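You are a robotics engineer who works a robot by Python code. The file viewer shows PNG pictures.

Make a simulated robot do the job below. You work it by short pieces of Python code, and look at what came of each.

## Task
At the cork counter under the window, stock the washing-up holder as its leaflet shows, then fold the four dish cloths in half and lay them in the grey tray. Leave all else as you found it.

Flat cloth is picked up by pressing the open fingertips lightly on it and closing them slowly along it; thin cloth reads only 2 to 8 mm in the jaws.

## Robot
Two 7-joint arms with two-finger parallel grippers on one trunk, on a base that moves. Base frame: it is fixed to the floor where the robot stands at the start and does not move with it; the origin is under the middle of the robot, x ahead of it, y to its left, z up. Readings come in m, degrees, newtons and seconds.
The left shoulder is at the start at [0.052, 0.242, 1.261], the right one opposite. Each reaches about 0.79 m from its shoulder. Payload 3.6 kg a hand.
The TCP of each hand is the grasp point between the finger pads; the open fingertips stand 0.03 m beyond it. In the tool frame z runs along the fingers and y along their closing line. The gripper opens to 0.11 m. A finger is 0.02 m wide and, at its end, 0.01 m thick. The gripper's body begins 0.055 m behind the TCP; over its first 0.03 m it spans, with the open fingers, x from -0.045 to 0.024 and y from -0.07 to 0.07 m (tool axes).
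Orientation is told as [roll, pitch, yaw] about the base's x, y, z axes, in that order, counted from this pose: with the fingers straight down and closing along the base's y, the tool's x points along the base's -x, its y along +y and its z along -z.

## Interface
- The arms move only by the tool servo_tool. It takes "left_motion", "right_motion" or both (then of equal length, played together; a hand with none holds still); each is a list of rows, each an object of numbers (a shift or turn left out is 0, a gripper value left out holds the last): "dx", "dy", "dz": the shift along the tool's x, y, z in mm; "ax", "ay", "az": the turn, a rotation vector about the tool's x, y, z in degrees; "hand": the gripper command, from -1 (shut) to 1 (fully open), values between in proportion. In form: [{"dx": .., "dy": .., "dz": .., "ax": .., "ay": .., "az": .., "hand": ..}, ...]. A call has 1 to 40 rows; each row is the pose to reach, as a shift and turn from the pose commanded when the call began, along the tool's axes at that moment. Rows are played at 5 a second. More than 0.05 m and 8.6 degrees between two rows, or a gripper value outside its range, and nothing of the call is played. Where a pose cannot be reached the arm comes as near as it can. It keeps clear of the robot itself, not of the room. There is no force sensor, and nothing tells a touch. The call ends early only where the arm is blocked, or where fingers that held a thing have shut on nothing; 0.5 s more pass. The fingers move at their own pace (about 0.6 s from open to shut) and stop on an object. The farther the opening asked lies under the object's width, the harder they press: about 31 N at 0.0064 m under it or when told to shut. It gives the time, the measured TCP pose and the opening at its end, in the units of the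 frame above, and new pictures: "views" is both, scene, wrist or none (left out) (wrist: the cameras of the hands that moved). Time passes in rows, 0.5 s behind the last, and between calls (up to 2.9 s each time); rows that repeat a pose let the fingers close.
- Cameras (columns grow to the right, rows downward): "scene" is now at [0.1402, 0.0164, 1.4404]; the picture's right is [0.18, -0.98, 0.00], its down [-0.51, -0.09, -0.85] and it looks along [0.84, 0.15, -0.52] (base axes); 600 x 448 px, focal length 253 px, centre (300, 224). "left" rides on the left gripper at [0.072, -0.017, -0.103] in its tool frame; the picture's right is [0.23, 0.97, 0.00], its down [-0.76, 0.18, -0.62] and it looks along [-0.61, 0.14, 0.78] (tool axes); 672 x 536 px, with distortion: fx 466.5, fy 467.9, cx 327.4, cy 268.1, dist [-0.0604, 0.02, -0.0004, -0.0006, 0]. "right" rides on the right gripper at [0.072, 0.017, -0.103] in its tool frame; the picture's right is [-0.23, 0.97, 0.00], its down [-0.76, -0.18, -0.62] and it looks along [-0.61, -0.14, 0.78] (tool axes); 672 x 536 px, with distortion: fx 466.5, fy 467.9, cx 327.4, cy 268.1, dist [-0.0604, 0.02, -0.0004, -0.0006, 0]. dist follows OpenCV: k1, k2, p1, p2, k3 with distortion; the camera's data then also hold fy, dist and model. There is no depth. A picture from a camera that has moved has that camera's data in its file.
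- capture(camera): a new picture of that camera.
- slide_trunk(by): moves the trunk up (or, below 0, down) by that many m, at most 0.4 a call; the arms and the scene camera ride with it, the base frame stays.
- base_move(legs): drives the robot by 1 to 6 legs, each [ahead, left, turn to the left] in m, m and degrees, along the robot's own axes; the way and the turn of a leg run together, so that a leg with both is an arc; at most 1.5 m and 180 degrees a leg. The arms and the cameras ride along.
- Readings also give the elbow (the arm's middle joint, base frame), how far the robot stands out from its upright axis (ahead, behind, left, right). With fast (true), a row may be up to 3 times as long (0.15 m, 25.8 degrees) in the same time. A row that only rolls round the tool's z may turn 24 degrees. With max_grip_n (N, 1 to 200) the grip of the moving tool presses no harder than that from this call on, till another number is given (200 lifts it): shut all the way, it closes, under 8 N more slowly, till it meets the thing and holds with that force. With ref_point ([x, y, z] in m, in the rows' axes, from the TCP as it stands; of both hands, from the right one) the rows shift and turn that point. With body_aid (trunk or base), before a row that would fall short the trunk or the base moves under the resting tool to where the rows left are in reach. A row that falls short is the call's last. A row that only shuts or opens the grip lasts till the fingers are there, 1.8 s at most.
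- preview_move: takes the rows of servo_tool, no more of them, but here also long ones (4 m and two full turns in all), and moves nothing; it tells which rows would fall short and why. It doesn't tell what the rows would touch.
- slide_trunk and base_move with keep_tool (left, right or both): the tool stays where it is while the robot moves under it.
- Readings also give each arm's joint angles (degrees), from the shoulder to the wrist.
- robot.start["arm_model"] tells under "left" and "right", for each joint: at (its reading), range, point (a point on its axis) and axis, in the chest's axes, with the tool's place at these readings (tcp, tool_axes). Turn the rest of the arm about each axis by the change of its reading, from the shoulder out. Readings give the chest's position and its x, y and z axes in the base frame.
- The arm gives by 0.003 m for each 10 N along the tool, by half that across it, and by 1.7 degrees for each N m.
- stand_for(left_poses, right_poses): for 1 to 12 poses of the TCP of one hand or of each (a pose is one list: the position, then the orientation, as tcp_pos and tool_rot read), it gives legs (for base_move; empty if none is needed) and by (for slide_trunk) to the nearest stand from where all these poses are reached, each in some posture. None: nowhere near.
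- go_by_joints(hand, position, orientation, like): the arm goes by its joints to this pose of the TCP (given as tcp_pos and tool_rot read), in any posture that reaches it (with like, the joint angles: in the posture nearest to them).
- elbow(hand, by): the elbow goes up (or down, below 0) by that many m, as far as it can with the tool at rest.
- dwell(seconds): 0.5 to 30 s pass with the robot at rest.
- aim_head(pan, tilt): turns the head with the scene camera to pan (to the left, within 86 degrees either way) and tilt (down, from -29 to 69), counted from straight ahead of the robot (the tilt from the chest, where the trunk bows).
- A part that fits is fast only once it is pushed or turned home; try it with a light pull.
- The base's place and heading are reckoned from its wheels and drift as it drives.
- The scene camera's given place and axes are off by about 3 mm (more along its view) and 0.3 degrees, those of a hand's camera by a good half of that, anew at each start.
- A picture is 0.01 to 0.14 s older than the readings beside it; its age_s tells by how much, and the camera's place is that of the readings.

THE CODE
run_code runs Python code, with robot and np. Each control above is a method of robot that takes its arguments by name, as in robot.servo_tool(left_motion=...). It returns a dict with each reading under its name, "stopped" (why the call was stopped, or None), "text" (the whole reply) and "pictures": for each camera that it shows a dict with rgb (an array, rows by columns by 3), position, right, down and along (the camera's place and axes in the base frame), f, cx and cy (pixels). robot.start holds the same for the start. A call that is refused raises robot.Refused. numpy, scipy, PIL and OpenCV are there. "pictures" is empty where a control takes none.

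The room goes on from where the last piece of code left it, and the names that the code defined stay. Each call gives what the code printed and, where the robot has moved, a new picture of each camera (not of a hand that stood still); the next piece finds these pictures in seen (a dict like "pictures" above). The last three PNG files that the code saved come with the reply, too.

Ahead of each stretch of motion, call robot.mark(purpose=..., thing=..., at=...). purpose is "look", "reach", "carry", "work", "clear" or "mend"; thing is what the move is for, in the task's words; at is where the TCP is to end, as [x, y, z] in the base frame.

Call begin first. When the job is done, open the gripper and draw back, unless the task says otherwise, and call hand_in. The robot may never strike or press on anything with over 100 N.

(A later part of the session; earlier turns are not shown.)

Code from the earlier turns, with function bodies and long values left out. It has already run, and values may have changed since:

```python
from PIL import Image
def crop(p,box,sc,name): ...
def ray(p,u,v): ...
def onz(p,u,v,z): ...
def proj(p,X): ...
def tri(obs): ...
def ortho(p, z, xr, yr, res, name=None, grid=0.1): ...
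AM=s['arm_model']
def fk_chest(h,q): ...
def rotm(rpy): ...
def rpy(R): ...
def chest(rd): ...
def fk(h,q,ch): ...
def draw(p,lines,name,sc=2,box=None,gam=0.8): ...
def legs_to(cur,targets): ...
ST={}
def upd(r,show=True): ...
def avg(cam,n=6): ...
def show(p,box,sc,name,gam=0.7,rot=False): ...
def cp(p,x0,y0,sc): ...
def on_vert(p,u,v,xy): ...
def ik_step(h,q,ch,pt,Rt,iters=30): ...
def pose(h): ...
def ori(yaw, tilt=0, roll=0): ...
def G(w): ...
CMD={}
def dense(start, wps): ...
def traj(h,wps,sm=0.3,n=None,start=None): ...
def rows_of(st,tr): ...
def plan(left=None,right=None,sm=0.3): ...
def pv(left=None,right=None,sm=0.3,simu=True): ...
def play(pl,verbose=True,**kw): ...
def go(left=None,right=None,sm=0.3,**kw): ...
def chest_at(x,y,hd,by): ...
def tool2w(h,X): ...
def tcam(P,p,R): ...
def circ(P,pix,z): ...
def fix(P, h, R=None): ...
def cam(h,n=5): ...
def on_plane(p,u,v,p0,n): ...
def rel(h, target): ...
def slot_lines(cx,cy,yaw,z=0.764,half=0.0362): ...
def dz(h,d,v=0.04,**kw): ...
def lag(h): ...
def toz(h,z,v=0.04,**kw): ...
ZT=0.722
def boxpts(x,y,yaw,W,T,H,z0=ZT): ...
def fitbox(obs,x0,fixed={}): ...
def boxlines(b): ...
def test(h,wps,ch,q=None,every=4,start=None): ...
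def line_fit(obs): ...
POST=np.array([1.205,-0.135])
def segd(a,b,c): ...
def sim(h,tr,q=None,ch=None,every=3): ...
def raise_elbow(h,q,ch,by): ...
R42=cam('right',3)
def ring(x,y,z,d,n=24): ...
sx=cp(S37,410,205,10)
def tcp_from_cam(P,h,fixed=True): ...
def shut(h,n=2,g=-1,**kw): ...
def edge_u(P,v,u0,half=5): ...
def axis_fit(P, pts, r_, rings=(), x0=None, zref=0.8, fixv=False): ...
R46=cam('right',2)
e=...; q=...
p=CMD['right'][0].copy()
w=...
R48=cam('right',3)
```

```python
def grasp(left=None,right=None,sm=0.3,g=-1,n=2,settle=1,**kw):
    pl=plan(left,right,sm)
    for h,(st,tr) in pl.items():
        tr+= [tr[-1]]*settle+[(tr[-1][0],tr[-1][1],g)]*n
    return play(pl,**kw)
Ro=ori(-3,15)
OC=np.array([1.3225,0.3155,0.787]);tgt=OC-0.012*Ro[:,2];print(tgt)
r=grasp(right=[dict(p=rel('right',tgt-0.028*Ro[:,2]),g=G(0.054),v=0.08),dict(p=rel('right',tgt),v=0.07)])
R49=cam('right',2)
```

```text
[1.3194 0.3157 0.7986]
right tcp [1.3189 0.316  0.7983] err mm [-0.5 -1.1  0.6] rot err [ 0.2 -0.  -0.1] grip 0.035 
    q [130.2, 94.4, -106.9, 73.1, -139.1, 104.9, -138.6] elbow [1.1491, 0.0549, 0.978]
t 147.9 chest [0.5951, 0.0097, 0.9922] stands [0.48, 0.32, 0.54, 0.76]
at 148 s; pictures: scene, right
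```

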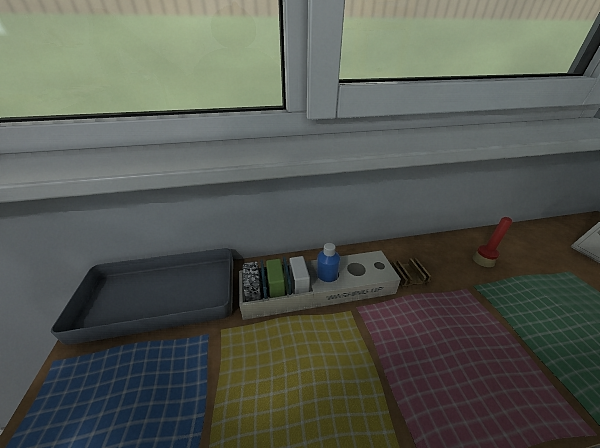

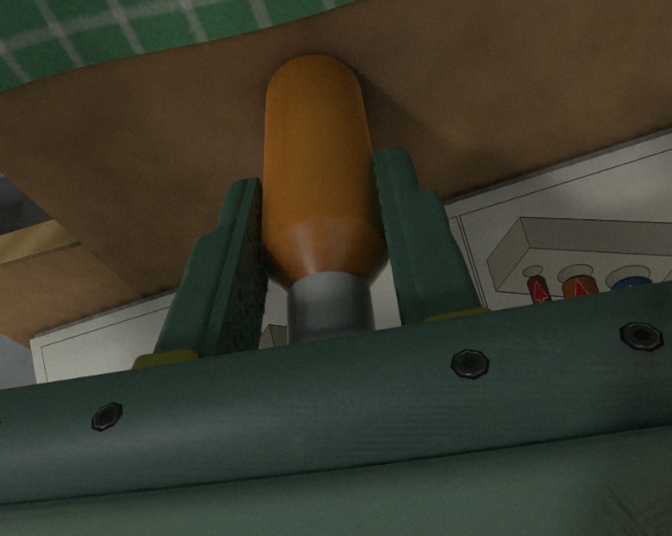

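```python
robot.mark(purpose='carry',thing='orange bottle',at=[0.79,0.487,0.804])
p=CMD['right'][0].copy()
w=[dict(p=p+[-0.003,0,0.04],v=0.1),dict(p=[1.25,0.325,0.875],v=0.18),dict(p=[0.87,0.42,0.872],R=ori(55,15),v=0.22),dict(p=[0.812,0.462,0.862],v=0.12)]
r=go(right=w)
R50=cam('right',3)
draw(R50,[ring(0.7287,0.4895,0.7665,0.048),ring(0.7915,0.490,0.7665,0.039),ring(0.8435,0.491,0.7665,0.023)],'a.png',sc=2.5,box=(100,0,600,340),gam=0.6);
```

```text
right tcp [0.8118 0.462  0.8617] err mm [-0.2  0.  -0.3] rot err [ 0.2  0.1 -0.1] grip 0.035 
    q [127.1, 46.4, -97.8, 110.3, -130.7, 112.4, -116.6] elbow [1.0329, 0.2731, 1.043]
t 152.0 chest [0.5949, 0.0104, 0.9912] stands [0.62, 0.32, 0.54, 0.51]
at 152 s; pictures: scene, right, a.png
```

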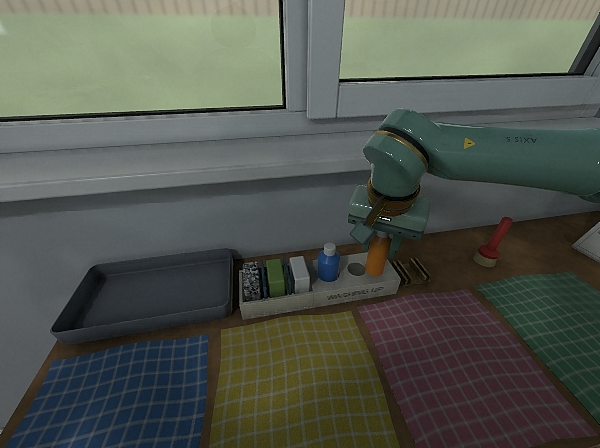

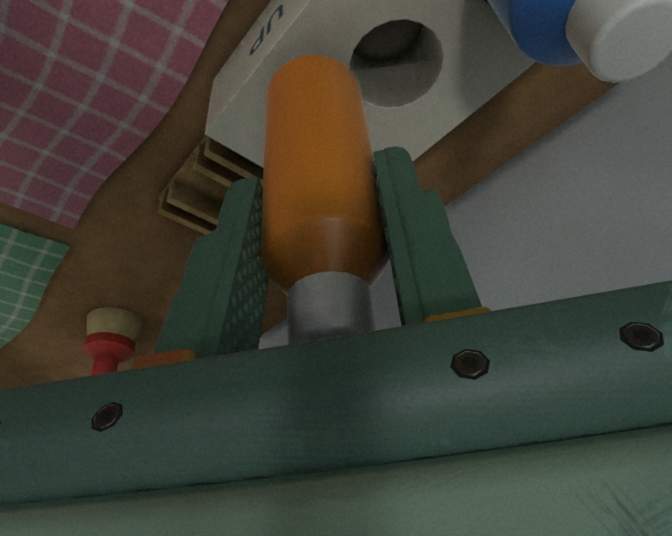

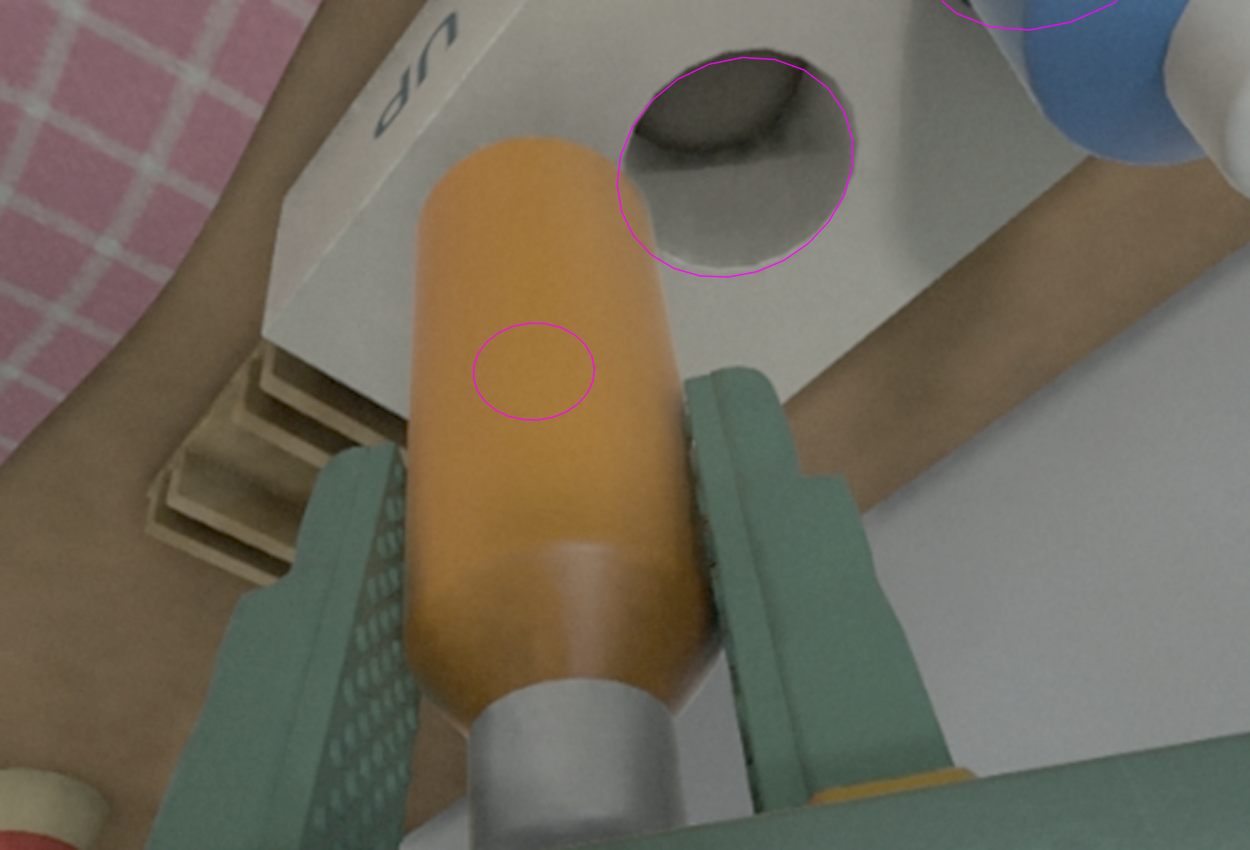

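```python
c=cp(R50,100,0,2.5);tp=pose('right')[0]
H=circ(R50,[c(*k)[1:] for k in[(632,130),(680,72),(760,48),(830,75),(858,145),(830,215),(770,258),(715,270),(665,256)]],0.7665);print(H)
B=circ(R50,[c(*k)[1:] for k in[(420,215),(445,172),(485,146),(535,137),(590,147),(630,180)]],tp[2]-0.0763+0.001);print(B,B[0]-tp[:2])
c9=cp(R49,0,0,1);t49=R49['tcp'][0]
off=np.array([np.cos(np.radians(55)),np.sin(np.radians(55))])*0.0036
print('expected',off)
off=(off+B[0]-tp[:2])/2
xy=H[0]-off
p=rel('right',[xy[0],xy[1],0.849])
r=go(right=[dict(p=p+[0,0,0.004],v=0.07),dict(p=p,v=0.03),dict(p=p+[0,0,-0.014],v=0.03)],sm=0.25)
if lag('right')[2]<0.0012:
    p=CMD['right'][0].copy()
    r=go(right=[dict(p=[p[0],p[1],0.808],v=0.06),dict(p=[p[0],p[1],0.802],v=0.025)],sm=0.2)
R51=cam('right',1)
```

```text
(array([0.7901, 0.4895]), np.float64(0.038768626698367434), np.float64(0.00045100158435729815))
(array([0.8137, 0.4643]), np.float64(0.03573300993986911), np.float64(0.00014691446181854667)) [0.0019 0.0023]
expected [0.0021 0.0029]
right tcp [0.788  0.4864 0.8353] err mm [-0.3 -0.4  0. ] rot err [ 0.2  0.1 -0.1] grip 0.035 
    q [123.1, 40.6, -98.3, 103.9, -131.8, 108.9, -114.8] elbow [1.0079, 0.295, 1.03]
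t 153.9 chest [0.5949, 0.0104, 0.9912] stands [0.64, 0.32, 0.54, 0.49]
right tcp [0.7879 0.4862 0.8057] err mm [-0.4 -0.6  3.7] rot err [ 0.2 -0.  -0.2] grip 0.035 
    q [119.5, 40.6, -99.2, 104.1, -133.7, 105.8, -112.2] elbow [1.007, 0.2981, 1.0139]
t 155.0 chest [0.5949, 0.0098, 0.9915] stands [0.64, 0.32, 0.54, 0.49]
at 155 s; pictures: scene, right
```

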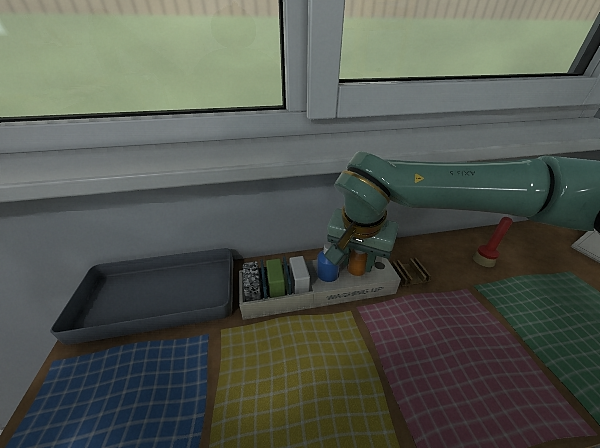

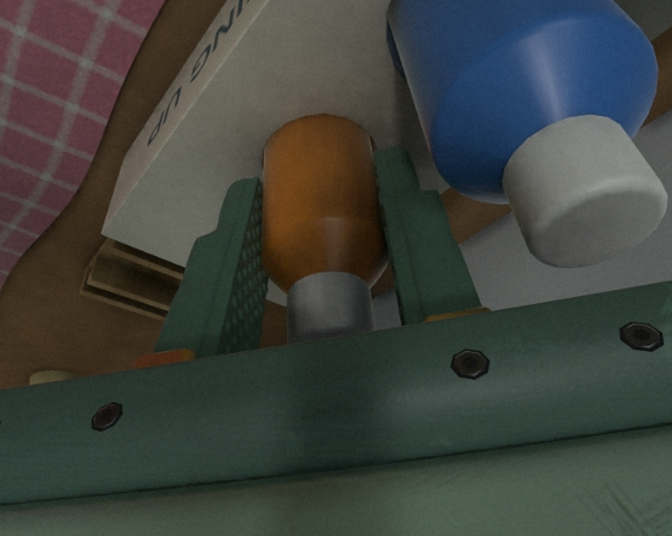

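```python
c=cp(R42,0,0,2.5);BC=np.array([1.1253,0.501])
print('top',on_vert(*c(25,866),BC),'S',on_vert(*sx(965,140),[1.1216,0.507]))
d=BC-R42['position'][:2];d/=np.linalg.norm(d)
print('disc lower',on_vert(*c(75,256),BC-0.021*d),'disc upper',on_vert(*c(70,291),BC-0.021*d),'neck',on_vert(*c(92,368),BC-0.0095*d))
pts=[c(*k)[1:] for k in[(27,420),(14,500),(2,570),(156,420),(143,520),(128,640),(112,740),(97,830)]]
print(axis_fit(R42,pts,0.0095,x0=[1.125,0.501,0,0],zref=0.8))
def frame(zv,xhint):
    z=np.array(zv,float);z/=np.linalg.norm(z);x=np.array(xhint,float);x-=z*(x@z);x/=np.linalg.norm(x);return np.c_[x,np.cross(z,x),z]
def hoR(al,phi,b=np.array([1.,0,0])):
    n=np.array([0,np.sin(np.radians(phi)),-np.cos(np.radians(phi))])
    return frame(-b*np.cos(np.radians(al))+n*np.sin(np.radians(al)),-b)
def hoL(be,phi,b=np.array([1.,0,0])):
    n=np.array([0,np.sin(np.radians(phi)),-np.cos(np.radians(phi))])
    return frame(b*np.cos(np.radians(be))+n*np.sin(np.radians(be)),b)
def simq(h,wps,ch,q=None,start=None):
    st,tr=traj(h,wps,start=start);q=np.array(q if q is not None else ST[h+'_joint angles']);rg=np.array(AM[h]['range']);em=0;mm=np.full(7,999.);E=[]
    for p,R,g in tr:
        q,e,pts=ik_step(h,q,ch,p,R);em=max(em,e);mm=np.minimum(mm,np.minimum(q-rg[:,0],rg[:,1]-q));E.append(pts)
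    return q,tr[-1][:2],em,mm,np.array(E),len(tr)
ch=chest(ST)
p=CMD['right'][0].copy()
for al,yw in((40,65),(40,50)):
    q1,e1,em,mm,E,n=simq('right',[dict(p=p+[-0.008,-0.012,0.07]),dict(p=[0.9,0.42,0.89]),dict(p=[1.09,0.44,0.86],R=ori(yw,al)),dict(p=[1.12,0.492,0.825])],ch)
    print('pick',al,yw,q1.round(0),'err %.3f'%em,mm.round(0))
    for phi in(30,60,90):
      for hp in([0.74,0.42,0.93],):
        q2,e2,em,mm,E,n=simq('right',[dict(p=[1.10,0.46,0.90]),dict(p=np.array(hp)+[0.04,0,0],R=hoR(al,phi))],ch,q1,e1)
        print('  phi',phi,q2.round(0),'err %.3f'%em,mm.round(0),'elb',E[-1][3].round(2),'wr',E[-1][5].round(2),n)
for phi in(0,30,60,90):
    hp=np.array([0.74,0.42,0.93])
    q1,e1,em,mm,E,n=simq('left',[dict(p=[0.3,0.33,0.9]),dict(p=hp-[0.09,0,0],R=hoL(40,phi)),dict(p=hp-[0.05,0,0])],ch)
    print('L phi',phi,q1.round(0),'err %.3f'%em,mm.round(0),'elb',E[-1][3].round(2),'wr',E[-1][5].round(2),n)
    q2,e2,em,mm,E,n=simq('left',[dict(p=[0.83,0.47,0.90],R=ori(50,40)),dict(p=[0.838,0.485,0.84])],ch,q1,e1)
    print('   place',q2.round(0),'err %.3f'%em,mm.round(0),'elb',E[-1][3].round(2),'wr',E[-1][5].round(2),n)
```

```text
top [1.1243 0.5025 0.844 ] S [1.1203 0.5088 0.844 ]
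disc lower [1.1113 0.4837 0.746 ] disc upper [1.1111 0.484  0.7534] neck [1.118  0.4947 0.759 ]
(array([1.1256, 0.5027, 0.2341, 0.1823]), np.float64(0.4032631992224884))
pick 40 65 [ 129.   85. -111.  104. -141.   70. -144.] err 0.000 [34. 56. 36. 22. 18. 49. 26.]
  phi 30 [124.  75. -93. 123. -74.  49. -76.] err 0.000 [31. 59. 37. 21. 22. 69. 20.] elb [1.13 0.15 1.01] wr [0.93 0.36 1.04] 17
  phi 60 [ 129.   82. -106.  133.  -90.   20.  -74.] err 0.000 [31. 58. 37. 11. 22. 75. 20.] elb [1.14 0.12 1.  ] wr [0.93 0.31 0.99] 16
  phi 90 [ 119.   84. -110.  136.  -69.  -12. -113.] err 0.000 [31. 52. 30.  8. 22. 77. 20.] elb [1.14 0.11 0.98] wr [0.93 0.3  0.93] 16
pick 40 50 [ 129.   80. -112.  104. -151.   83. -130.] err 0.000 [33. 61. 35. 23. 10. 49. 37.]
  phi 30 [121.  75. -90. 123. -76.  50. -76.] err 0.000 [31. 64. 36. 21. 12. 61. 33.] elb [1.13 0.15 1.  ] wr [0.93 0.36 1.04] 16
  phi 60 [ 126.   82. -103.  133.  -91.   21.  -74.] err 0.000 [31. 61. 36. 11. 12. 65. 33.] elb [1.14 0.12 1.  ] wr [0.93 0.31 0.99] 16
  phi 90 [  46.   79.  -32.  136. -162.    4.  -32.] err 0.000 [31. 53. 33.  8.  2. 66. 33.] elb [1.14 0.1  0.93] wr [0.93 0.3  0.93] 17
L phi 0 [-57. 147.  88.  99. 129. -49. 172.] err 0.129 [ 8.  0. 57.  4.  0. 86.  0.] elb [0.2  0.29 1.04] wr [0.44 0.44 1.06] 21
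   place [-66. 147.  89. 103.  78. -87.  99.] err 0.437 [ 0.  0. 57. 41. 36. 76.  0.] elb [0.2  0.29 0.99] wr [0.45 0.43 0.99] 23
L phi 30 [-63. 147.  94. 111.  88. -49. 172.] err 0.110 [ 3.  0. 53.  4.  0. 98.  0.] elb [0.2  0.29 1.01] wr [0.47 0.39 1.04] 20
   place [-66. 147.  89. 103.  78. -87.  99.] err 0.437 [ 0.  0. 54. 34. 70. 76.  0.] elb [0.2  0.29 0.99] wr [0.45 0.43 0.99] 20
L phi 60 [-38. 147.  60. 125. 164.  44.  40.] err 0.150 [28.  0. 87.  4.  0. 98. 84.] elb [0.2  0.26 1.11] wr [0.45 0.33 1.  ] 20
   place [ -66.  147.  104.  114.  164.  123. -154.] err 0.545 [ 0.  0. 43. 20.  0. 41. 12.] elb [0.2  0.29 1.  ] wr [0.47 0.37 1.07] 18
L phi 90 [-66. 147.  79. 125. 150.  60.  -4.] err 0.117 [  0.   0.  68.   4.   6.  99. 118.] elb [0.2  0.29 0.99] wr [0.48 0.32 0.94] 21
   place [ -66.  147.  104.  114.  164.  123. -154.] err 0.545 [ 0.  0. 43. 20.  0. 41. 12.] elb [0.2  0.29 1.  ] wr [0.47 0.37 1.07] 16
at 155 s; pictures: none, as the robot has not moved
```

```python
qL=np.array(ST['left_joint angles']);print(qL,fk('left',qL,ch)[2][[1,3,5]])
for by in(-0.05,-0.1,-0.15,-0.2,-0.25):
    q=raise_elbow('left',qL,ch,by);print(by,q.round(0),fk('left',q,ch)[2][3].round(2))
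def all_ik(h,p,R,ch,n=60,seed=0):
    rs=np.random.RandomState(seed);rg=np.array(AM[h]['range']);out=[]
    for i in range(n):
        q0=rg[:,0]+(rg[:,1]-rg[:,0])*rs.uniform(0.1,0.9,7)
        q,e,pts=ik_step(h,q0,ch,np.array(p),R,iters=70)
        if e<1e-3: out.append((np.minimum(q-rg[:,0],rg[:,1]-q).min(),q,pts[3]))
    out.sort(key=lambda a:-a[0]);return out
for name,p_,R_ in(('handover30',[0.69,0.42,0.93],hoL(40,30)),('place',[0.838,0.485,0.84],ori(50,40)),('cloth',[0.5,0.36,0.75],ori(92,20))):
    print(name)
    for m,q,el in all_ik('left',p_,R_,ch,40)[:9]: print('  %.0f'%m,q.round(0),el.round(2))
```

```text
[ 29.9 137.4 -35.4 140.5 124.6 -49.4  34.7] [[0.353  0.019  0.9845]
 [0.1298 0.0035 1.2039]
 [0.1726 0.2037 0.9992]]
-0.05 [ 42. 127. -38. 141. 122. -66.  46.] [ 0.09 -0.03  1.15]
-0.1 [ 56. 118. -45. 141. 122. -80.  53.] [ 0.07 -0.05  1.1 ]
-0.15 [ 74. 112. -57. 141. 124. -94.  60.] [ 0.06 -0.06  1.05]
-0.2 [ 101.  108.  -78.  141.  128. -108.   67.] [ 0.05 -0.06  1.  ]
-0.25 [ 132.  108. -103.  140.  133. -123.   75.] [ 0.05 -0.05  0.95]
handover30
  34 [ 110.   20.  -79.  110. -126.   56.  -24.] [0.26 0.32 0.98]
  34 [ 118.   21.  -87.  110. -121.   48.  -18.] [0.26 0.32 1.02]
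  34 [ 106.   19.  -74.  110. -129.   62.  -28.] [0.27 0.32 0.96]
  33 [ 137.   18. -108.  110. -112.   26.   -2.] [0.27 0.3  1.11]
  30 [ 100.   17.  -67.  110. -134.   69.  -34.] [0.28 0.32 0.93]
  19 [ 151.   12. -124.  110.   63.   -8. -148.] [0.31 0.27 1.17]
  15 [ 155.    9. -128.  110.   26.   -4. -111.] [0.32 0.26 1.18]
  12 [ 158.    6. -132.  110.  -45.   -5.  -36.] [0.33 0.25 1.2 ]
  11 [ 159.    6. -132.  110.  -49.   -6.  -31.] [0.33 0.25 1.2 ]
place
  1 [ 103.  -22.  -77.   59. -153.   80. -163.] [0.49 0.3  0.95]
  1 [ 102.  -22.  -76.   59. -154.   80. -163.] [0.49 0.3  0.94]
  0 [100. -23. -74.  59.  70. -82.  62.] [0.49 0.3  0.94]
  0 [100. -23. -74.  59.  69. -82.  62.] [0.49 0.3  0.94]
  0 [ 124.  -23. -107.   59. -114.   56. -145.] [0.49 0.3  1.03]
  0 [100. -23. -74.  59.  69. -82.  62.] [0.49 0.3  0.94]
  0 [100. -23. -74.  59.  69. -82.  62.] [0.49 0.3  0.94]
  0 [100. -23. -74.  59.  69. -82.  62.] [0.49 0.3  0.94]
  0 [100. -23. -74.  59.  69. -82.  62.] [0.49 0.3  0.94]
cloth
  17 [  82.   27.  -72.  127.  102. -138.  139.] [0.23 0.27 0.85]
  9 [ 148.    8. -138.  127. -120.   52.  -75.] [0.32 0.28 1.15]
  8 [  72.   23.  -62.  127.  109. -156.  145.] [0.24 0.25 0.8 ]
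  6 [  71.   23.  -60.  127.  110. -158.  146.] [0.25 0.25 0.8 ]
  4 [  70.   22.  -60.  127.  111. -160.  147.] [0.25 0.25 0.8 ]
  4 [  74.   24.  -64.  127.  160.  152. -163.] [0.24 0.26 0.81]
  3 [  99.   30.  -88.  127. -161.  117. -124.] [0.21 0.29 0.92]
  2 [  71.   23.  -61.  127.  154.  157. -170.] [0.25 0.25 0.8 ]
  0 [  71.   23.  -60.  127.  152.  158. -172.] [0.25 0.25 0.8 ]
at 155 s; pictures: none, as the robot has not moved
```

```python
c0,C0=chest(ST);chB=(c0+[0.11,0.002,0],C0)
def rep(name,res):
    q,e,em,mm,E,n=res
    dm=min(min(segd(P[1],P[3],POST),segd(P[3],P[5],POST)) for P in E)
    print(name,q.round(0),'err %.3f'%em,'marg',mm.round(0),'elb',E[-1][3].round(2),'wr',E[-1][5].round(2),'zmin %.2f'%E[:,3,2].min(),'post %.2f'%dm,n);return q,e
pL=pose('left');sL=(pL[0]+[0.11,0.002,0],pL[1])
for by in(-0.17,-0.2):
  q0=raise_elbow('left',qL,ch,by)
  for be,phi in((35,0),(35,20),(35,40)):
    print('---',by,be,phi)
    hp=np.array([0.76,0.40,0.93])
    q1,e1=rep('ho',simq('left',[dict(p=[0.42,0.36,0.89],R=ori(70,10)),dict(p=hp-[0.10,0,0],R=hoL(be,phi)),dict(p=hp-[0.05,0,0])],chB,q0,sL))
    q2,e2=rep('pl',simq('left',[dict(p=[0.83,0.47,0.90],R=ori(40,be)),dict(p=[0.838,0.485,0.84])],chB,q1,e1))
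    q3,e3=rep('cloth',simq('left',[dict(p=[0.80,0.44,0.9]),dict(p=[0.79,0.32,0.80],R=ori(2,0)),dict(p=[0.79,0.312,0.752])],chB,q2,e2))
```

```text
--- -0.17 35 0
ho [110.  36. -78. 110. 127. -58. 172.] err 0.000 marg [60. 40. 69.  4. 12. 28.  0.] elb [0.29 0.29 0.98] wr [0.55 0.4  1.04] zmin 0.95 post 0.76 25
pl [  88.   -7.  -58.   82.   78. -103.   51.] err 0.000 marg [63. 16. 73. 35. 38. 49.  0.] elb [0.51 0.31 0.87] wr [0.75 0.41 1.  ] zmin 0.87 post 0.71 24
cloth [  90.   -5.  -79.   97.  119. -133.   57.] err 0.000 marg [ 73.  17.  68.  45.  39.  30. 106.] elb [0.51 0.31 0.88] wr [0.79 0.31 0.94] zmin 0.88 post 0.61 12
--- -0.17 35 20
ho [109.  38. -77. 119. 104. -50. 172.] err 0.000 marg [61. 40. 70.  4. 18. 29.  0.] elb [0.28 0.28 0.98] wr [0.55 0.36 1.03] zmin 0.91 post 0.76 24
pl [ 98.  -2. -71.  82.  84. -90.  54.] err 0.000 marg [65. 21. 75. 26. 54. 67.  1.] elb [0.49 0.33 0.92] wr [0.75 0.41 1.  ] zmin 0.92 post 0.71 22
cloth [ 101.   -4.  -88.   97.  118. -116.   49.] err 0.000 marg [ 63.  19.  59.  45.  40.  47. 108.] elb [0.5  0.33 0.93] wr [0.79 0.31 0.94] zmin 0.92 post 0.61 12
--- -0.17 35 40
ho [ 81.  29. -49. 126.  84. -73. 170.] err 0.000 marg [74. 40. 85.  4. 21. 30.  2.] elb [0.32 0.27 0.86] wr [0.55 0.33 1.01] zmin 0.86 post 0.76 23
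pl [ 99.  -2. -72.  82.  84. -89.  54.] err 0.000 marg [65. 21. 75. 19. 65. 69.  5.] elb [0.49 0.33 0.92] wr [0.75 0.41 1.  ] zmin 0.86 post 0.71 20
cloth [ 101.   -4.  -88.   97.  118. -115.   49.] err 0.000 marg [ 63.  19.  59.  45.  40.  48. 108.] elb [0.5  0.33 0.93] wr [0.79 0.31 0.94] zmin 0.93 post 0.61 12
--- -0.2 35 0
ho [116.  36. -85. 110. 131. -52. 167.] err 0.000 marg [54. 42. 62.  4. 13. 40.  5.] elb [0.29 0.28 1.01] wr [0.55 0.4  1.04] zmin 0.98 post 0.76 25
pl [103.  -0. -77.  82.  87. -84.  54.] err 0.000 marg [55. 23. 64. 35. 33. 72.  6.] elb [0.48 0.33 0.94] wr [0.75 0.41 1.  ] zmin 0.94 post 0.71 24
cloth [ 105.   -4.  -92.   97.  118. -109.   46.] err 0.000 marg [ 59.  19.  55.  45.  40.  54. 108.] elb [0.5  0.33 0.95] wr [0.79 0.31 0.94] zmin 0.95 post 0.61 12
--- -0.2 35 20
ho [111.  38. -79. 119. 104. -49. 171.] err 0.000 marg [59. 42. 68.  4. 20. 41.  1.] elb [0.28 0.28 0.98] wr [0.55 0.36 1.03] zmin 0.96 post 0.76 24
pl [101.  -1. -74.  82.  85. -87.  54.] err 0.000 marg [63. 22. 73. 26. 53. 71.  2.] elb [0.49 0.33 0.93] wr [0.75 0.41 1.  ] zmin 0.93 post 0.71 22
cloth [ 103.   -4.  -90.   97.  118. -112.   48.] err 0.000 marg [ 61.  19.  57.  45.  40.  50. 108.] elb [0.5  0.33 0.94] wr [0.79 0.31 0.94] zmin 0.94 post 0.61 12
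--- -0.2 35 40
ho [ 93.  36. -63. 126.  81. -59. 172.] err 0.000 marg [61. 42. 70.  4. 24. 42.  0.] elb [0.29 0.27 0.91] wr [0.55 0.33 1.01] zmin 0.91 post 0.76 23
pl [112.   1. -88.  82.  92. -73.  54.] err 0.000 marg [51. 24. 59. 19. 60. 87.  2.] elb [0.48 0.33 0.99] wr [0.75 0.41 1.  ] zmin 0.93 post 0.71 20
cloth [114.  -5. -99.  97. 120. -96.  41.] err 0.000 marg [ 50.  18.  48.  45.  39.  66. 110.] elb [0.51 0.33 0.99] wr [0.79 0.31 0.94] zmin 0.99 post 0.61 12
at 155 s; pictures: none, as the robot has not moved
```

```python
import time
def spheres(h,p,R,op=0.06):
    sy=0.017 if h=='right' else -0.017
    S=[((0,0,-0.095),0.055),((-0.01,0.05,-0.07),0.04),((-0.01,-0.05,-0.07),0.04),((0.075,sy,-0.105),0.035),((0,0,-0.15),0.05),((0,0,-0.2),0.06),((-0.045,0,-0.115),0.035)]
    for sg in(1,-1):
        for z in(0.02,0,-0.02,-0.04): S.append(((0,sg*(op/2+0.006),z),0.014))
    return np.array([p+R@np.array(a) for a,_ in S]),np.array([b for _,b in S])
def handgap(pl,Rl,pr,Rr,ol=0.07,orr=0.03):
    A,ra=spheres('left',pl,Rl,ol);B,rb=spheres('right',pr,Rr,orr)
    return (np.linalg.norm(A[:,None]-B[None],axis=2)-ra[:,None]-rb[None]).min()
def ho(b,ang,phi,sgn,camside=1):
    # tool z at angle ang from sgn*b, rolled by phi from 'down' about b
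    dn=np.array([0,0,-1.])+b*b[2];dn/=np.linalg.norm(dn);s2=np.cross(b,dn)
    n=np.cos(np.radians(phi))*dn+np.sin(np.radians(phi))*s2
    z=sgn*b*np.cos(np.radians(ang))+n*np.sin(np.radians(ang))
    x=sgn*b*np.sin(np.radians(ang))-n*np.cos(np.radians(ang))
    return frame(z,x*camside)
print(np.cross([1,0,0],[0,0,-1]))
q0=raise_elbow('left',qL,ch,-0.2)
qm,em_=simq('left',[dict(p=[0.45,0.36,0.89],R=ori(60,10))],chB,q0,sL)[:2];print(qm.round(0))
pR=CMD['right'][0]
t0=time.time();best=[]
rs=np.random.RandomState(1)
picks={}
for al in(20,30,40):
    picks[al]=simq('right',[dict(p=[1.0,0.42,0.89]),dict(p=[1.09,0.45,0.87],R=ori(60,al)),dict(p=[1.12,0.492,0.825]),dict(p=[1.10,0.46,0.90])],chB,None,(pR+[0.11,-0.01,0.07],CMD['right'][1]))[:2]
while time.time()-t0<50:
    az=rs.uniform(-50,30);el=rs.uniform(-35,25);al=rs.choice([20,30,40]);be=rs.choice([15,25,35]);cs=rs.choice([1,-1]);pl_,pr_=rs.uniform(-30,100,2)
    b=np.array([np.cos(np.radians(el))*np.cos(np.radians(az)),np.cos(np.radians(el))*np.sin(np.radians(az)),np.sin(np.radians(el))])
    hp=np.array([0.76,0.41,0.92])  # brush middle
    Rr=ho(b,al,pr_,-1);Rl=ho(b,be,pl_,1,cs)
    tr_=hp+0.039*b-0.012*Rr[:,2];tl_=hp-0.052*b-0.014*Rl[:,2]
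    gp=handgap(tl_,Rl,tr_,Rr)
    if gp<0.025: continue
    a=simq('left',[dict(p=tl_-0.05*Rl[:,2],R=Rl,w=70,v=0.3),dict(p=tl_)],chB,qm,em_)
    if a[2]>0.002 or a[3].min()<8: continue
    c_=simq('right',[dict(p=tr_,R=Rr,w=70,v=0.3)],chB,*picks[al])
    if c_[2]>0.002 or c_[3].min()<8: continue
    Rp=ori(40,be) if cs==1 else ori(40,be)@np.diag([-1,-1,1])
    d=simq('left',[dict(p=[0.83,0.47,0.90],R=Rp,w=70,v=0.3),dict(p=[0.838,0.485,0.845])],chB,a[0],a[1])
    if d[2]>0.002: continue
    zmin=min(a[4][:,3,2].min(),d[4][:,3,2].min(),c_[4][:,3,2].min())
    best.append((min(a[3].min(),c_[3].min(),d[3].min()),a[5]+c_[5]+d[5],zmin,gp,az,el,al,be,cs,pl_,pr_,a[0].round(0),c_[0].round(0)))
best.sort(key=lambda a:-a[0]+0.5*a[1])
print(len(best))
for x in best[:12]: print(np.round(x[:11],2).tolist(),x[11],x[12])
```

```text
[0 1 0]
[ 109.   60.  -67.  126.  138. -123.   76.]
267
[19.15, 29.0, 0.9, 0.06, -22.79, -32.6, 30.0, 35.0, 1.0, 86.17, -29.18] [ 92.  32. -55. 116.  99. -68.  95.] [ 74.  64. -67. 121. -11.  31. -89.]
[17.71, 29.0, 0.86, 0.06, -11.2, -15.66, 20.0, 25.0, 1.0, 90.87, -20.14] [ 80.  36. -51. 119.  97. -48.  86.] [ 85.  65. -71. 118. -28.  38. -74.]
[17.47, 29.0, 0.89, 0.06, -18.97, -21.7, 20.0, 25.0, 1.0, 82.36, -12.31] [ 88.  34. -54. 112. 112. -61.  87.] [ 76.  68. -66. 127. -13.  20. -92.]
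[17.62, 30.0, 0.86, 0.06, -15.63, -18.58, 30.0, 25.0, 1.0, 93.73, -23.38] [ 81.  34. -50. 115. 107. -53.  75.] [ 88.  65. -71. 119. -41.  39. -58.]
[18.97, 33.0, 0.73, 0.06, -14.36, 24.8, 20.0, 35.0, 1.0, 90.52, -8.28] [ 48.  27. -43. 116. 126. -16.  32.] [109.  55. -69. 120. -93.  74. -22.]
[17.06, 31.0, 0.87, 0.05, -13.84, -32.66, 20.0, 25.0, 1.0, 38.63, 7.73] [117.  28. -74. 104. 124. -79. 144.] [  63.   63.  -59.  124.    9.   24. -142.]
[17.76, 33.0, 0.92, 0.06, -9.31, -5.14, 30.0, 25.0, 1.0, 47.71, -26.43] [ 94.  40. -66. 116. 110. -46. 125.] [ 95.  60. -68. 113. -59.  60. -44.]
[16.11, 30.0, 0.92, 0.06, -2.99, -19.96, 30.0, 25.0, 1.0, 69.9, -27.33] [ 94.  37. -61. 124.  88. -60. 133.] [ 89.  57. -70. 105. -40.  63. -71.]
[16.02, 30.0, 0.94, 0.06, -12.29, -26.63, 40.0, 35.0, 1.0, 62.38, -3.79] [104.  33. -65. 120.  95. -73. 140.] [ 91.  67. -73. 124. -52.  32. -61.]
[17.57, 34.0, 0.95, 0.05, -2.37, -9.9, 30.0, 25.0, 1.0, 26.52, -7.05] [107.  39. -75. 115. 113. -52. 154.] [ 96.  61. -71. 114. -56.  54. -65.]
[16.21, 32.0, 0.9, 0.05, -6.76, 1.68, 30.0, 25.0, 1.0, 48.37, 18.62] [ 89.  42. -66. 119. 104. -36. 123.] [106.  65. -76. 128. -87.  46. -46.]
[15.66, 31.0, 0.92, 0.06, -9.15, -28.78, 40.0, 35.0, 1.0, 53.66, -23.69] [112.  31. -70. 118. 101. -78. 153.] [ 86.  59. -68. 110. -42.  56. -70.]
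at 155 s; pictures: none, as the robot has not moved
```

```python
p=CMD['right'][0].copy();Rc=CMD['right'][1]
robot.mark(purpose='clear',thing='orange bottle',at=[0.80,0.44,0.885])
r=go(right=[dict(p=p+[0,0,0.003],g=G(0.047),t=0.3),dict(t=0.3),dict(p=p+[0,0,0.003]-0.062*Rc[:,2],v=0.12),dict(p=[0.80,0.44,0.885],v=0.15)],sm=0.25)
R52=cam('right',2)
robot.mark(purpose='reach',thing='brush',at=[1.12,0.495,0.832])
r=upd(robot.base_move(legs=legs_to(ST['robot x, y, heading'],[(0.708,-0.122,92.0)])),False);CMD.clear();print(ST['robot x, y, heading'],pose('right')[0])
r=upd(robot.elbow(hand='left',by=-0.2),False);print(ST['left_joint angles'],ST['left_elbow'],r['stopped'])
wR=[dict(p=[1.06,0.435,0.89],R=ori(60,30),g=G(0.05),v=0.18),dict(p=[1.108,0.470,0.872],v=0.1)]
wL=[dict(p=[0.33,0.26,0.86],v=0.15),dict(p=[0.46,0.35,0.89],R=ori(60,10),g=G(0.075),v=0.15)]
pv(left=wL,right=wR)
```

```text
right tcp [0.7991 0.4394 0.8853] err mm [-0.9 -0.6  0.3] rot err [ 0.2 -0.  -0.2] grip 0.0473 
    q [131.1, 45.8, -97.4, 114.0, -128.4, 115.6, -114.4] elbow [1.0309, 0.271, 1.059]
t 157.3 chest [0.5947, 0.0104, 0.9914] stands [0.6, 0.32, 0.54, 0.51]
[0.7112, -0.1208, 92.1] [0.9091 0.4399 0.8847]
[100.3, 107.9, -77.6, 140.5, 127.2, -106.8, 66.5] [0.1571, -0.055, 1.0051] None
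left 10 rows
0 p [0.286 0.214 0.814] q [ 100.  106.  -76.  140.  129. -108.   69.] err 0.000 elb [ 0.16 -0.05  1.  ] wr [0.29 0.21 1.  ]
3 p [0.336 0.264 0.86 ] q [ 100.   88.  -64.  136.  144. -124.   90.] err 0.000 elb [0.15 0.05 0.99] wr [0.34 0.26 1.05]
6 p [0.407 0.313 0.878] q [ 103.   71.  -62.  133.  143. -127.   89.] err 0.000 elb [0.17 0.14 0.98] wr [0.4  0.29 1.07]
9 p [0.46 0.35 0.89] q [ 103.   58.  -61.  128.  140. -128.   83.] err 0.000 elb [0.2  0.2  0.97] wr [0.44 0.32 1.08]
least distance to shelf post 0.760
right 10 rows
0 p [0.919 0.44  0.885] q [ 131.   47.  -98.  115. -129.  115. -115.] err 0.000 elb [1.15 0.26 1.06] wr [0.89 0.4  1.07]
3 p [1.009 0.437 0.888] q [ 136.   63. -104.  122. -138.  112. -125.] err 0.000 elb [1.2  0.2  1.05] wr [0.97 0.37 1.06]
6 p [1.079 0.449 0.883] q [ 137.   73. -107.  121. -143.  105. -134.] err 0.000 elb [1.23 0.16 1.03] wr [1.03 0.37 1.05]
9 p [1.108 0.47  0.872] q [ 135.   74. -107.  115. -142.  100. -137.] err 0.000 elb [1.23 0.15 1.02] wr [1.06 0.39 1.04]
least distance to shelf post 0.258
every row is in reach
at 161 s; pictures: scene, right, left
```

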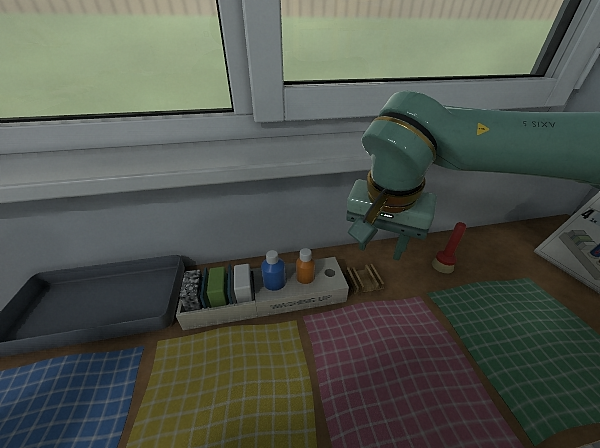

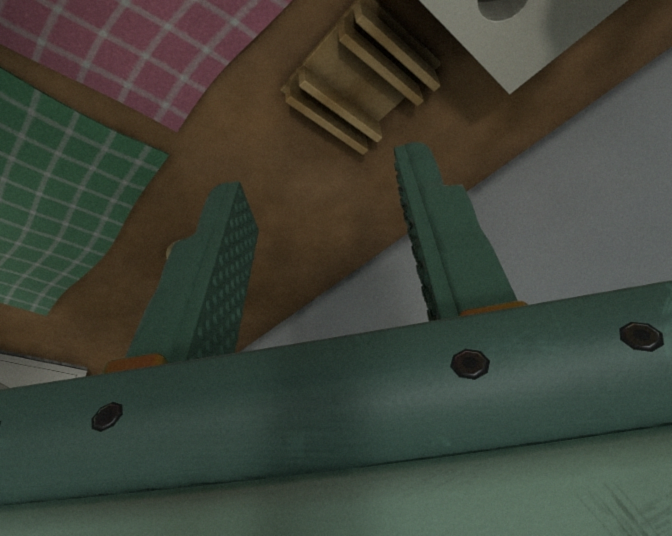

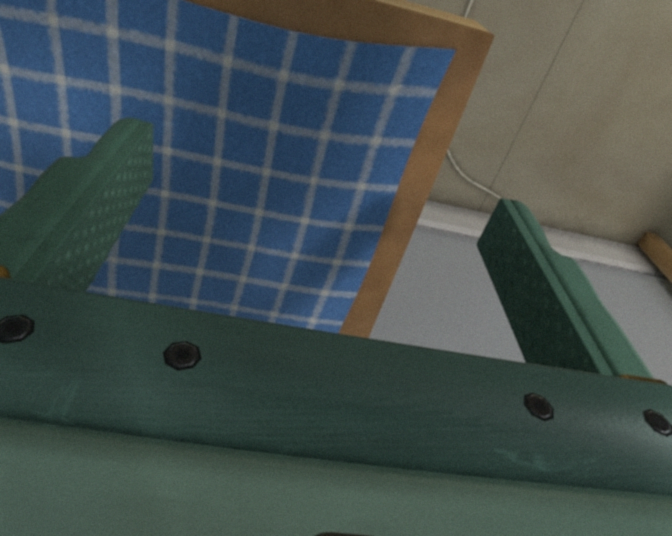

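```python
L53=cam('left',1)
r=go(left=wL,right=wR)
R54=cam('right',3);L54=cam('left',3)
BL=lambda x,y:[ring(x,y,ZT,0.048),ring(x,y,0.746,0.042),ring(x,y,0.753,0.042),ring(x,y,0.844,0.019)]
draw(R54,BL(1.1253,0.5015),'a.png',sc=3,box=(150,0,520,340),gam=0.6);
```

```text
left tcp [0.4596 0.3511 0.8906] err mm [-0.4  1.1  0.6] rot err [-0.2  0.1  0.1] grip 0.0741 
    q [103.2, 57.9, -60.1, 128.2, 140.8, -129.0, 83.8] elbow [0.2039, 0.2002, 0.972]
right tcp [1.1079 0.4698 0.8727] err mm [-0.1 -0.2  0.7] rot err [-0.2 -0.2  0.1] grip 0.0503 
    q [134.2, 73.8, -106.1, 114.8, -141.8, 100.6, -137.9] elbow [1.232, 0.1551, 1.0222]
t 164.1 chest [0.7027, 0.0111, 0.9927] stands [0.62, 0.32, 0.56, 0.6]
at 164 s; pictures: scene, right, left, a.png
```

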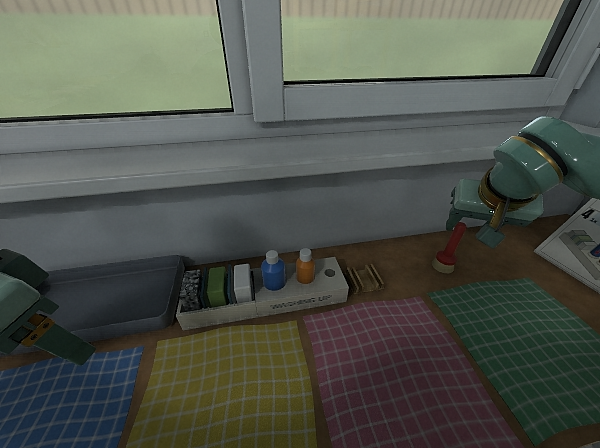

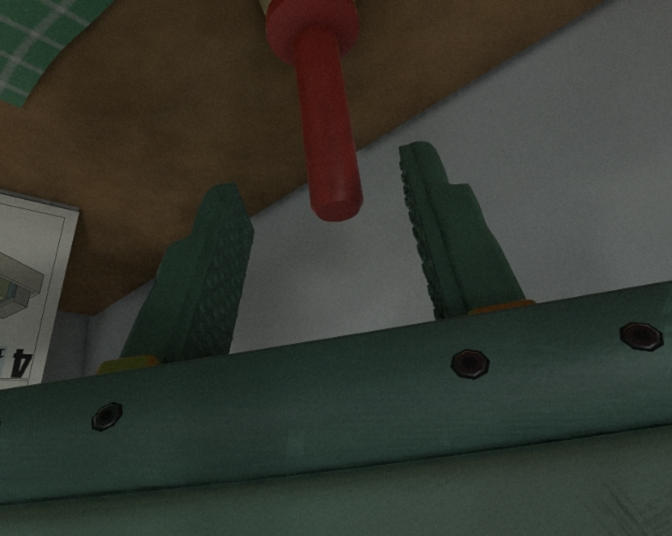

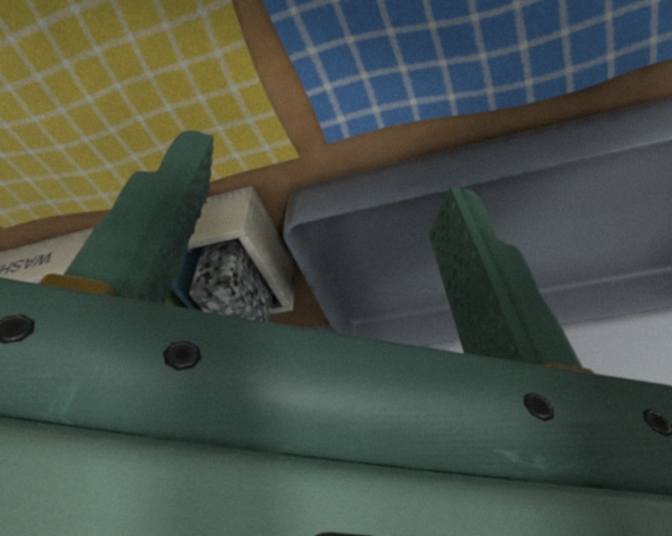

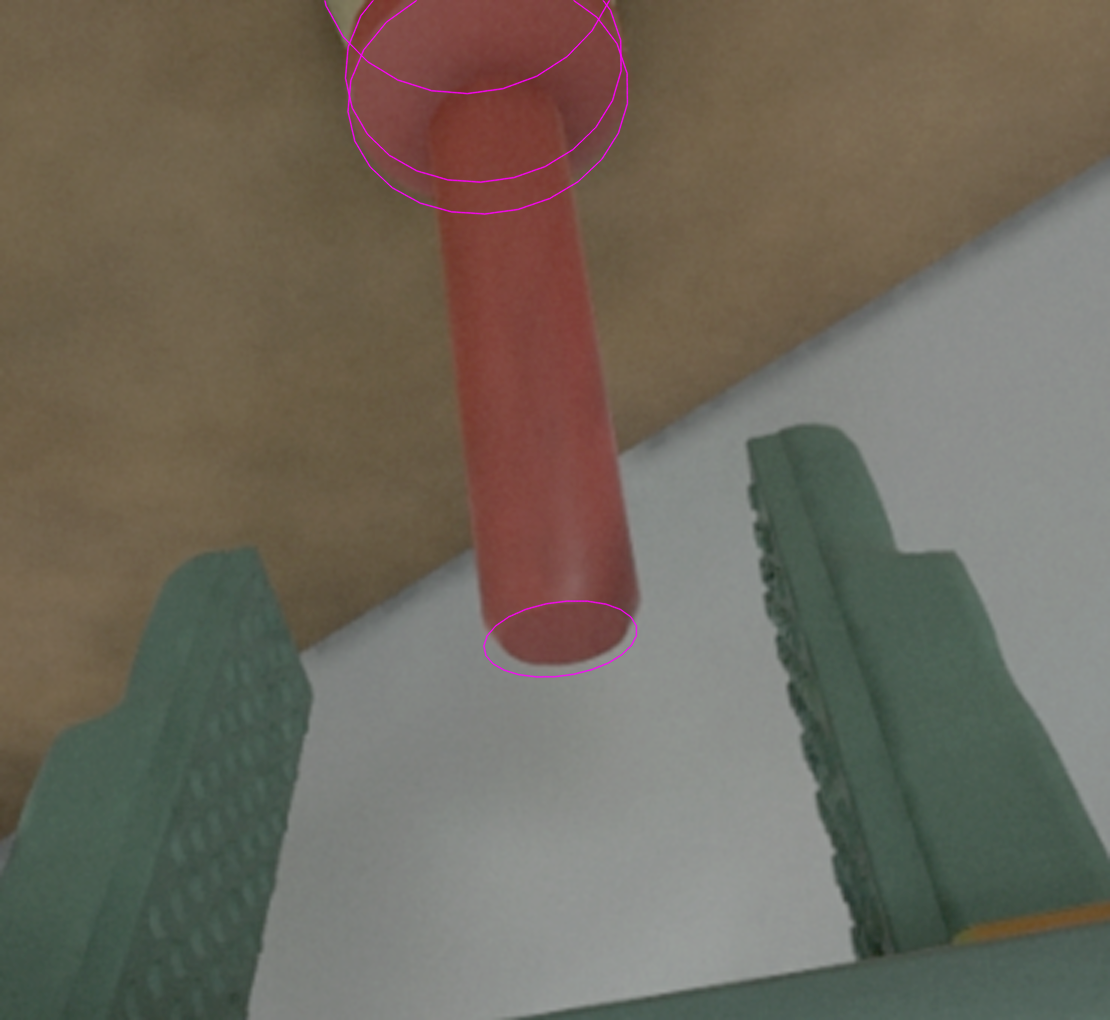

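```python
Rk=ori(60,30)
tgt=np.array([1.1252,0.5013,0.821])-0.012*Rk[:,2];print(tgt)
r=grasp(right=[dict(p=rel('right',tgt-0.02*Rk[:,2]),g=G(0.04),v=0.08),dict(p=rel('right',tgt),v=0.07)])
R55=cam('right',2)
pk,Rk_=pose('right')
# brush in the right tool's frame: head end point and axis towards the handle's tip
BH=Rk_.T@(np.array([1.1252,0.5013,ZT])-pk);BA=Rk_.T@np.array([0,0,1.]);print(BH,BA)
im1=show(L54,(170,115,250,195),8,None);im2=show(L54,(415,170,495,250),8,None)
Image.fromarray(np.hstack([im1,im2])).save('a.png')
azb,elb=np.radians(-10),np.radians(-10)
bdir=np.array([np.cos(elb)*np.cos(azb),np.cos(elb)*np.sin(azb),np.sin(elb)])
hp=np.array([0.77,0.39,0.92])
Rr=ho(bdir,30,-10,-1);Rl=ho(bdir,25,55,1)
head=hp-0.061*bdir
tr_=head-Rr@BH;print(Rr@BA,bdir)
tl_=head+0.009*bdir-0.014*Rl[:,2]
print('gap',handgap(tl_,Rl,tr_,Rr))
p=CMD['right'][0].copy()
wR=[dict(p=p+[0,-0.005,0.04],v=0.1),dict(p=[1.08,0.45,0.91],R=ori(70,22),v=0.15),dict(p=tr_,R=Rr,v=0.18)]
wL=[dict(t=0.3),dict(p=tl_-0.065*Rl[:,2],R=Rl,g=G(0.08),v=0.12)]
pv(left=wL,right=wR)
```

```text
[1.1222 0.4961 0.8314]
right tcp [1.1229 0.4963 0.831 ] err mm [ 0.6 -0.   0.3] rot err [-0.1  0.1 -0. ] grip 0.0187 
    q [127.2, 71.9, -106.5, 108.3, -141.3, 90.9, -135.1] elbow [1.227, 0.168, 1.01]
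t 166.4 chest [0.7028, 0.0111, 0.9927] stands [0.64, 0.32, 0.56, 0.6]
[0.0496 0.0005 0.0972] [-0.4985 -0.     -0.8669]
[ 0.9702 -0.1708 -0.172 ] [ 0.9698 -0.171  -0.1736]
gap 0.056593125431357125
left 22 rows
0 p [0.46 0.35 0.89] q [ 103.   58.  -60.  128.  140. -129.   83.] err 0.000 elb [0.2  0.2  0.97] wr [0.44 0.32 1.08]
3 p [0.469 0.352 0.893] q [ 103.   57.  -59.  127.  141. -127.   85.] err 0.000 elb [0.21 0.2  0.97] wr [0.44 0.33 1.08]
6 p [0.5   0.357 0.905] q [ 102.   55.  -57.  122.  143. -118.   90.] err 0.000 elb [0.21 0.21 0.97] wr [0.44 0.35 1.09]
9 p [0.532 0.363 0.917] q [  99.   52.  -55.  120.  141. -108.   96.] err 0.000 elb [0.22 0.22 0.96] wr [0.44 0.36 1.08]
12 p [0.564 0.369 0.929] q [ 95.  51. -52. 119. 138. -97. 102.] err 0.000 elb [0.23 0.23 0.94] wr [0.44 0.36 1.08]
15 p [0.596 0.374 0.941] q [ 91.  49. -49. 120. 132. -84. 109.] err 0.000 elb [0.23 0.23 0.93] wr [0.45 0.36 1.06]
18 p [0.628 0.38  0.953] q [ 87.  47. -48. 123. 121. -70. 118.] err 0.000 elb [0.24 0.23 0.91] wr [0.46 0.36 1.05]
21 p [0.649 0.384 0.96 ] q [ 85.  45. -48. 125. 112. -62. 127.] err 0.000 elb [0.25 0.24 0.9 ] wr [0.48 0.35 1.04]
least distance to shelf post 0.760
right 22 rows
0 p [1.122 0.495 0.837] q [ 128.   72. -106.  108. -141.   92. -136.] err 0.000 elb [1.23 0.17 1.01] wr [1.07 0.41 1.  ]
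3 p [1.101 0.471 0.89 ] q [ 136.   73. -104.  112. -136.  102. -146.] err 0.000 elb [1.23 0.16 1.03] wr [1.07 0.4  1.06]
6 p [1.051 0.442 0.911] q [ 137.   69. -100.  110. -122.  110. -144.] err 0.000 elb [1.22 0.17 1.04] wr [1.05 0.4  1.1 ]
9 p [1.001 0.43  0.912] q [ 132.   66.  -95.  106. -107.  109. -129.] err 0.000 elb [1.21 0.19 1.04] wr [1.04 0.42 1.1 ]
12 p [0.952 0.417 0.914] q [ 124.   65.  -88.  106.  -91.  101. -110.] err 0.000 elb [1.21 0.2  1.02] wr [1.04 0.42 1.08]
15 p [0.903 0.404 0.915] q [116.  67. -83. 109. -76.  85. -89.] err 0.000 elb [1.21 0.2  1.  ] wr [1.03 0.42 1.05]
18 p [0.854 0.392 0.916] q [107.  68. -79. 117. -62.  63. -69.] err 0.000 elb [1.22 0.19 0.98] wr [1.02 0.39 1.01]
21 p [0.818 0.382 0.917] q [101.  69. -78. 124. -54.  42. -54.] err 0.000 elb [1.22 0.18 0.96] wr [1.   0.37 0.98]
least distance to shelf post 0.261
every row is in reach
at 166 s; pictures: scene, right, a.png
```

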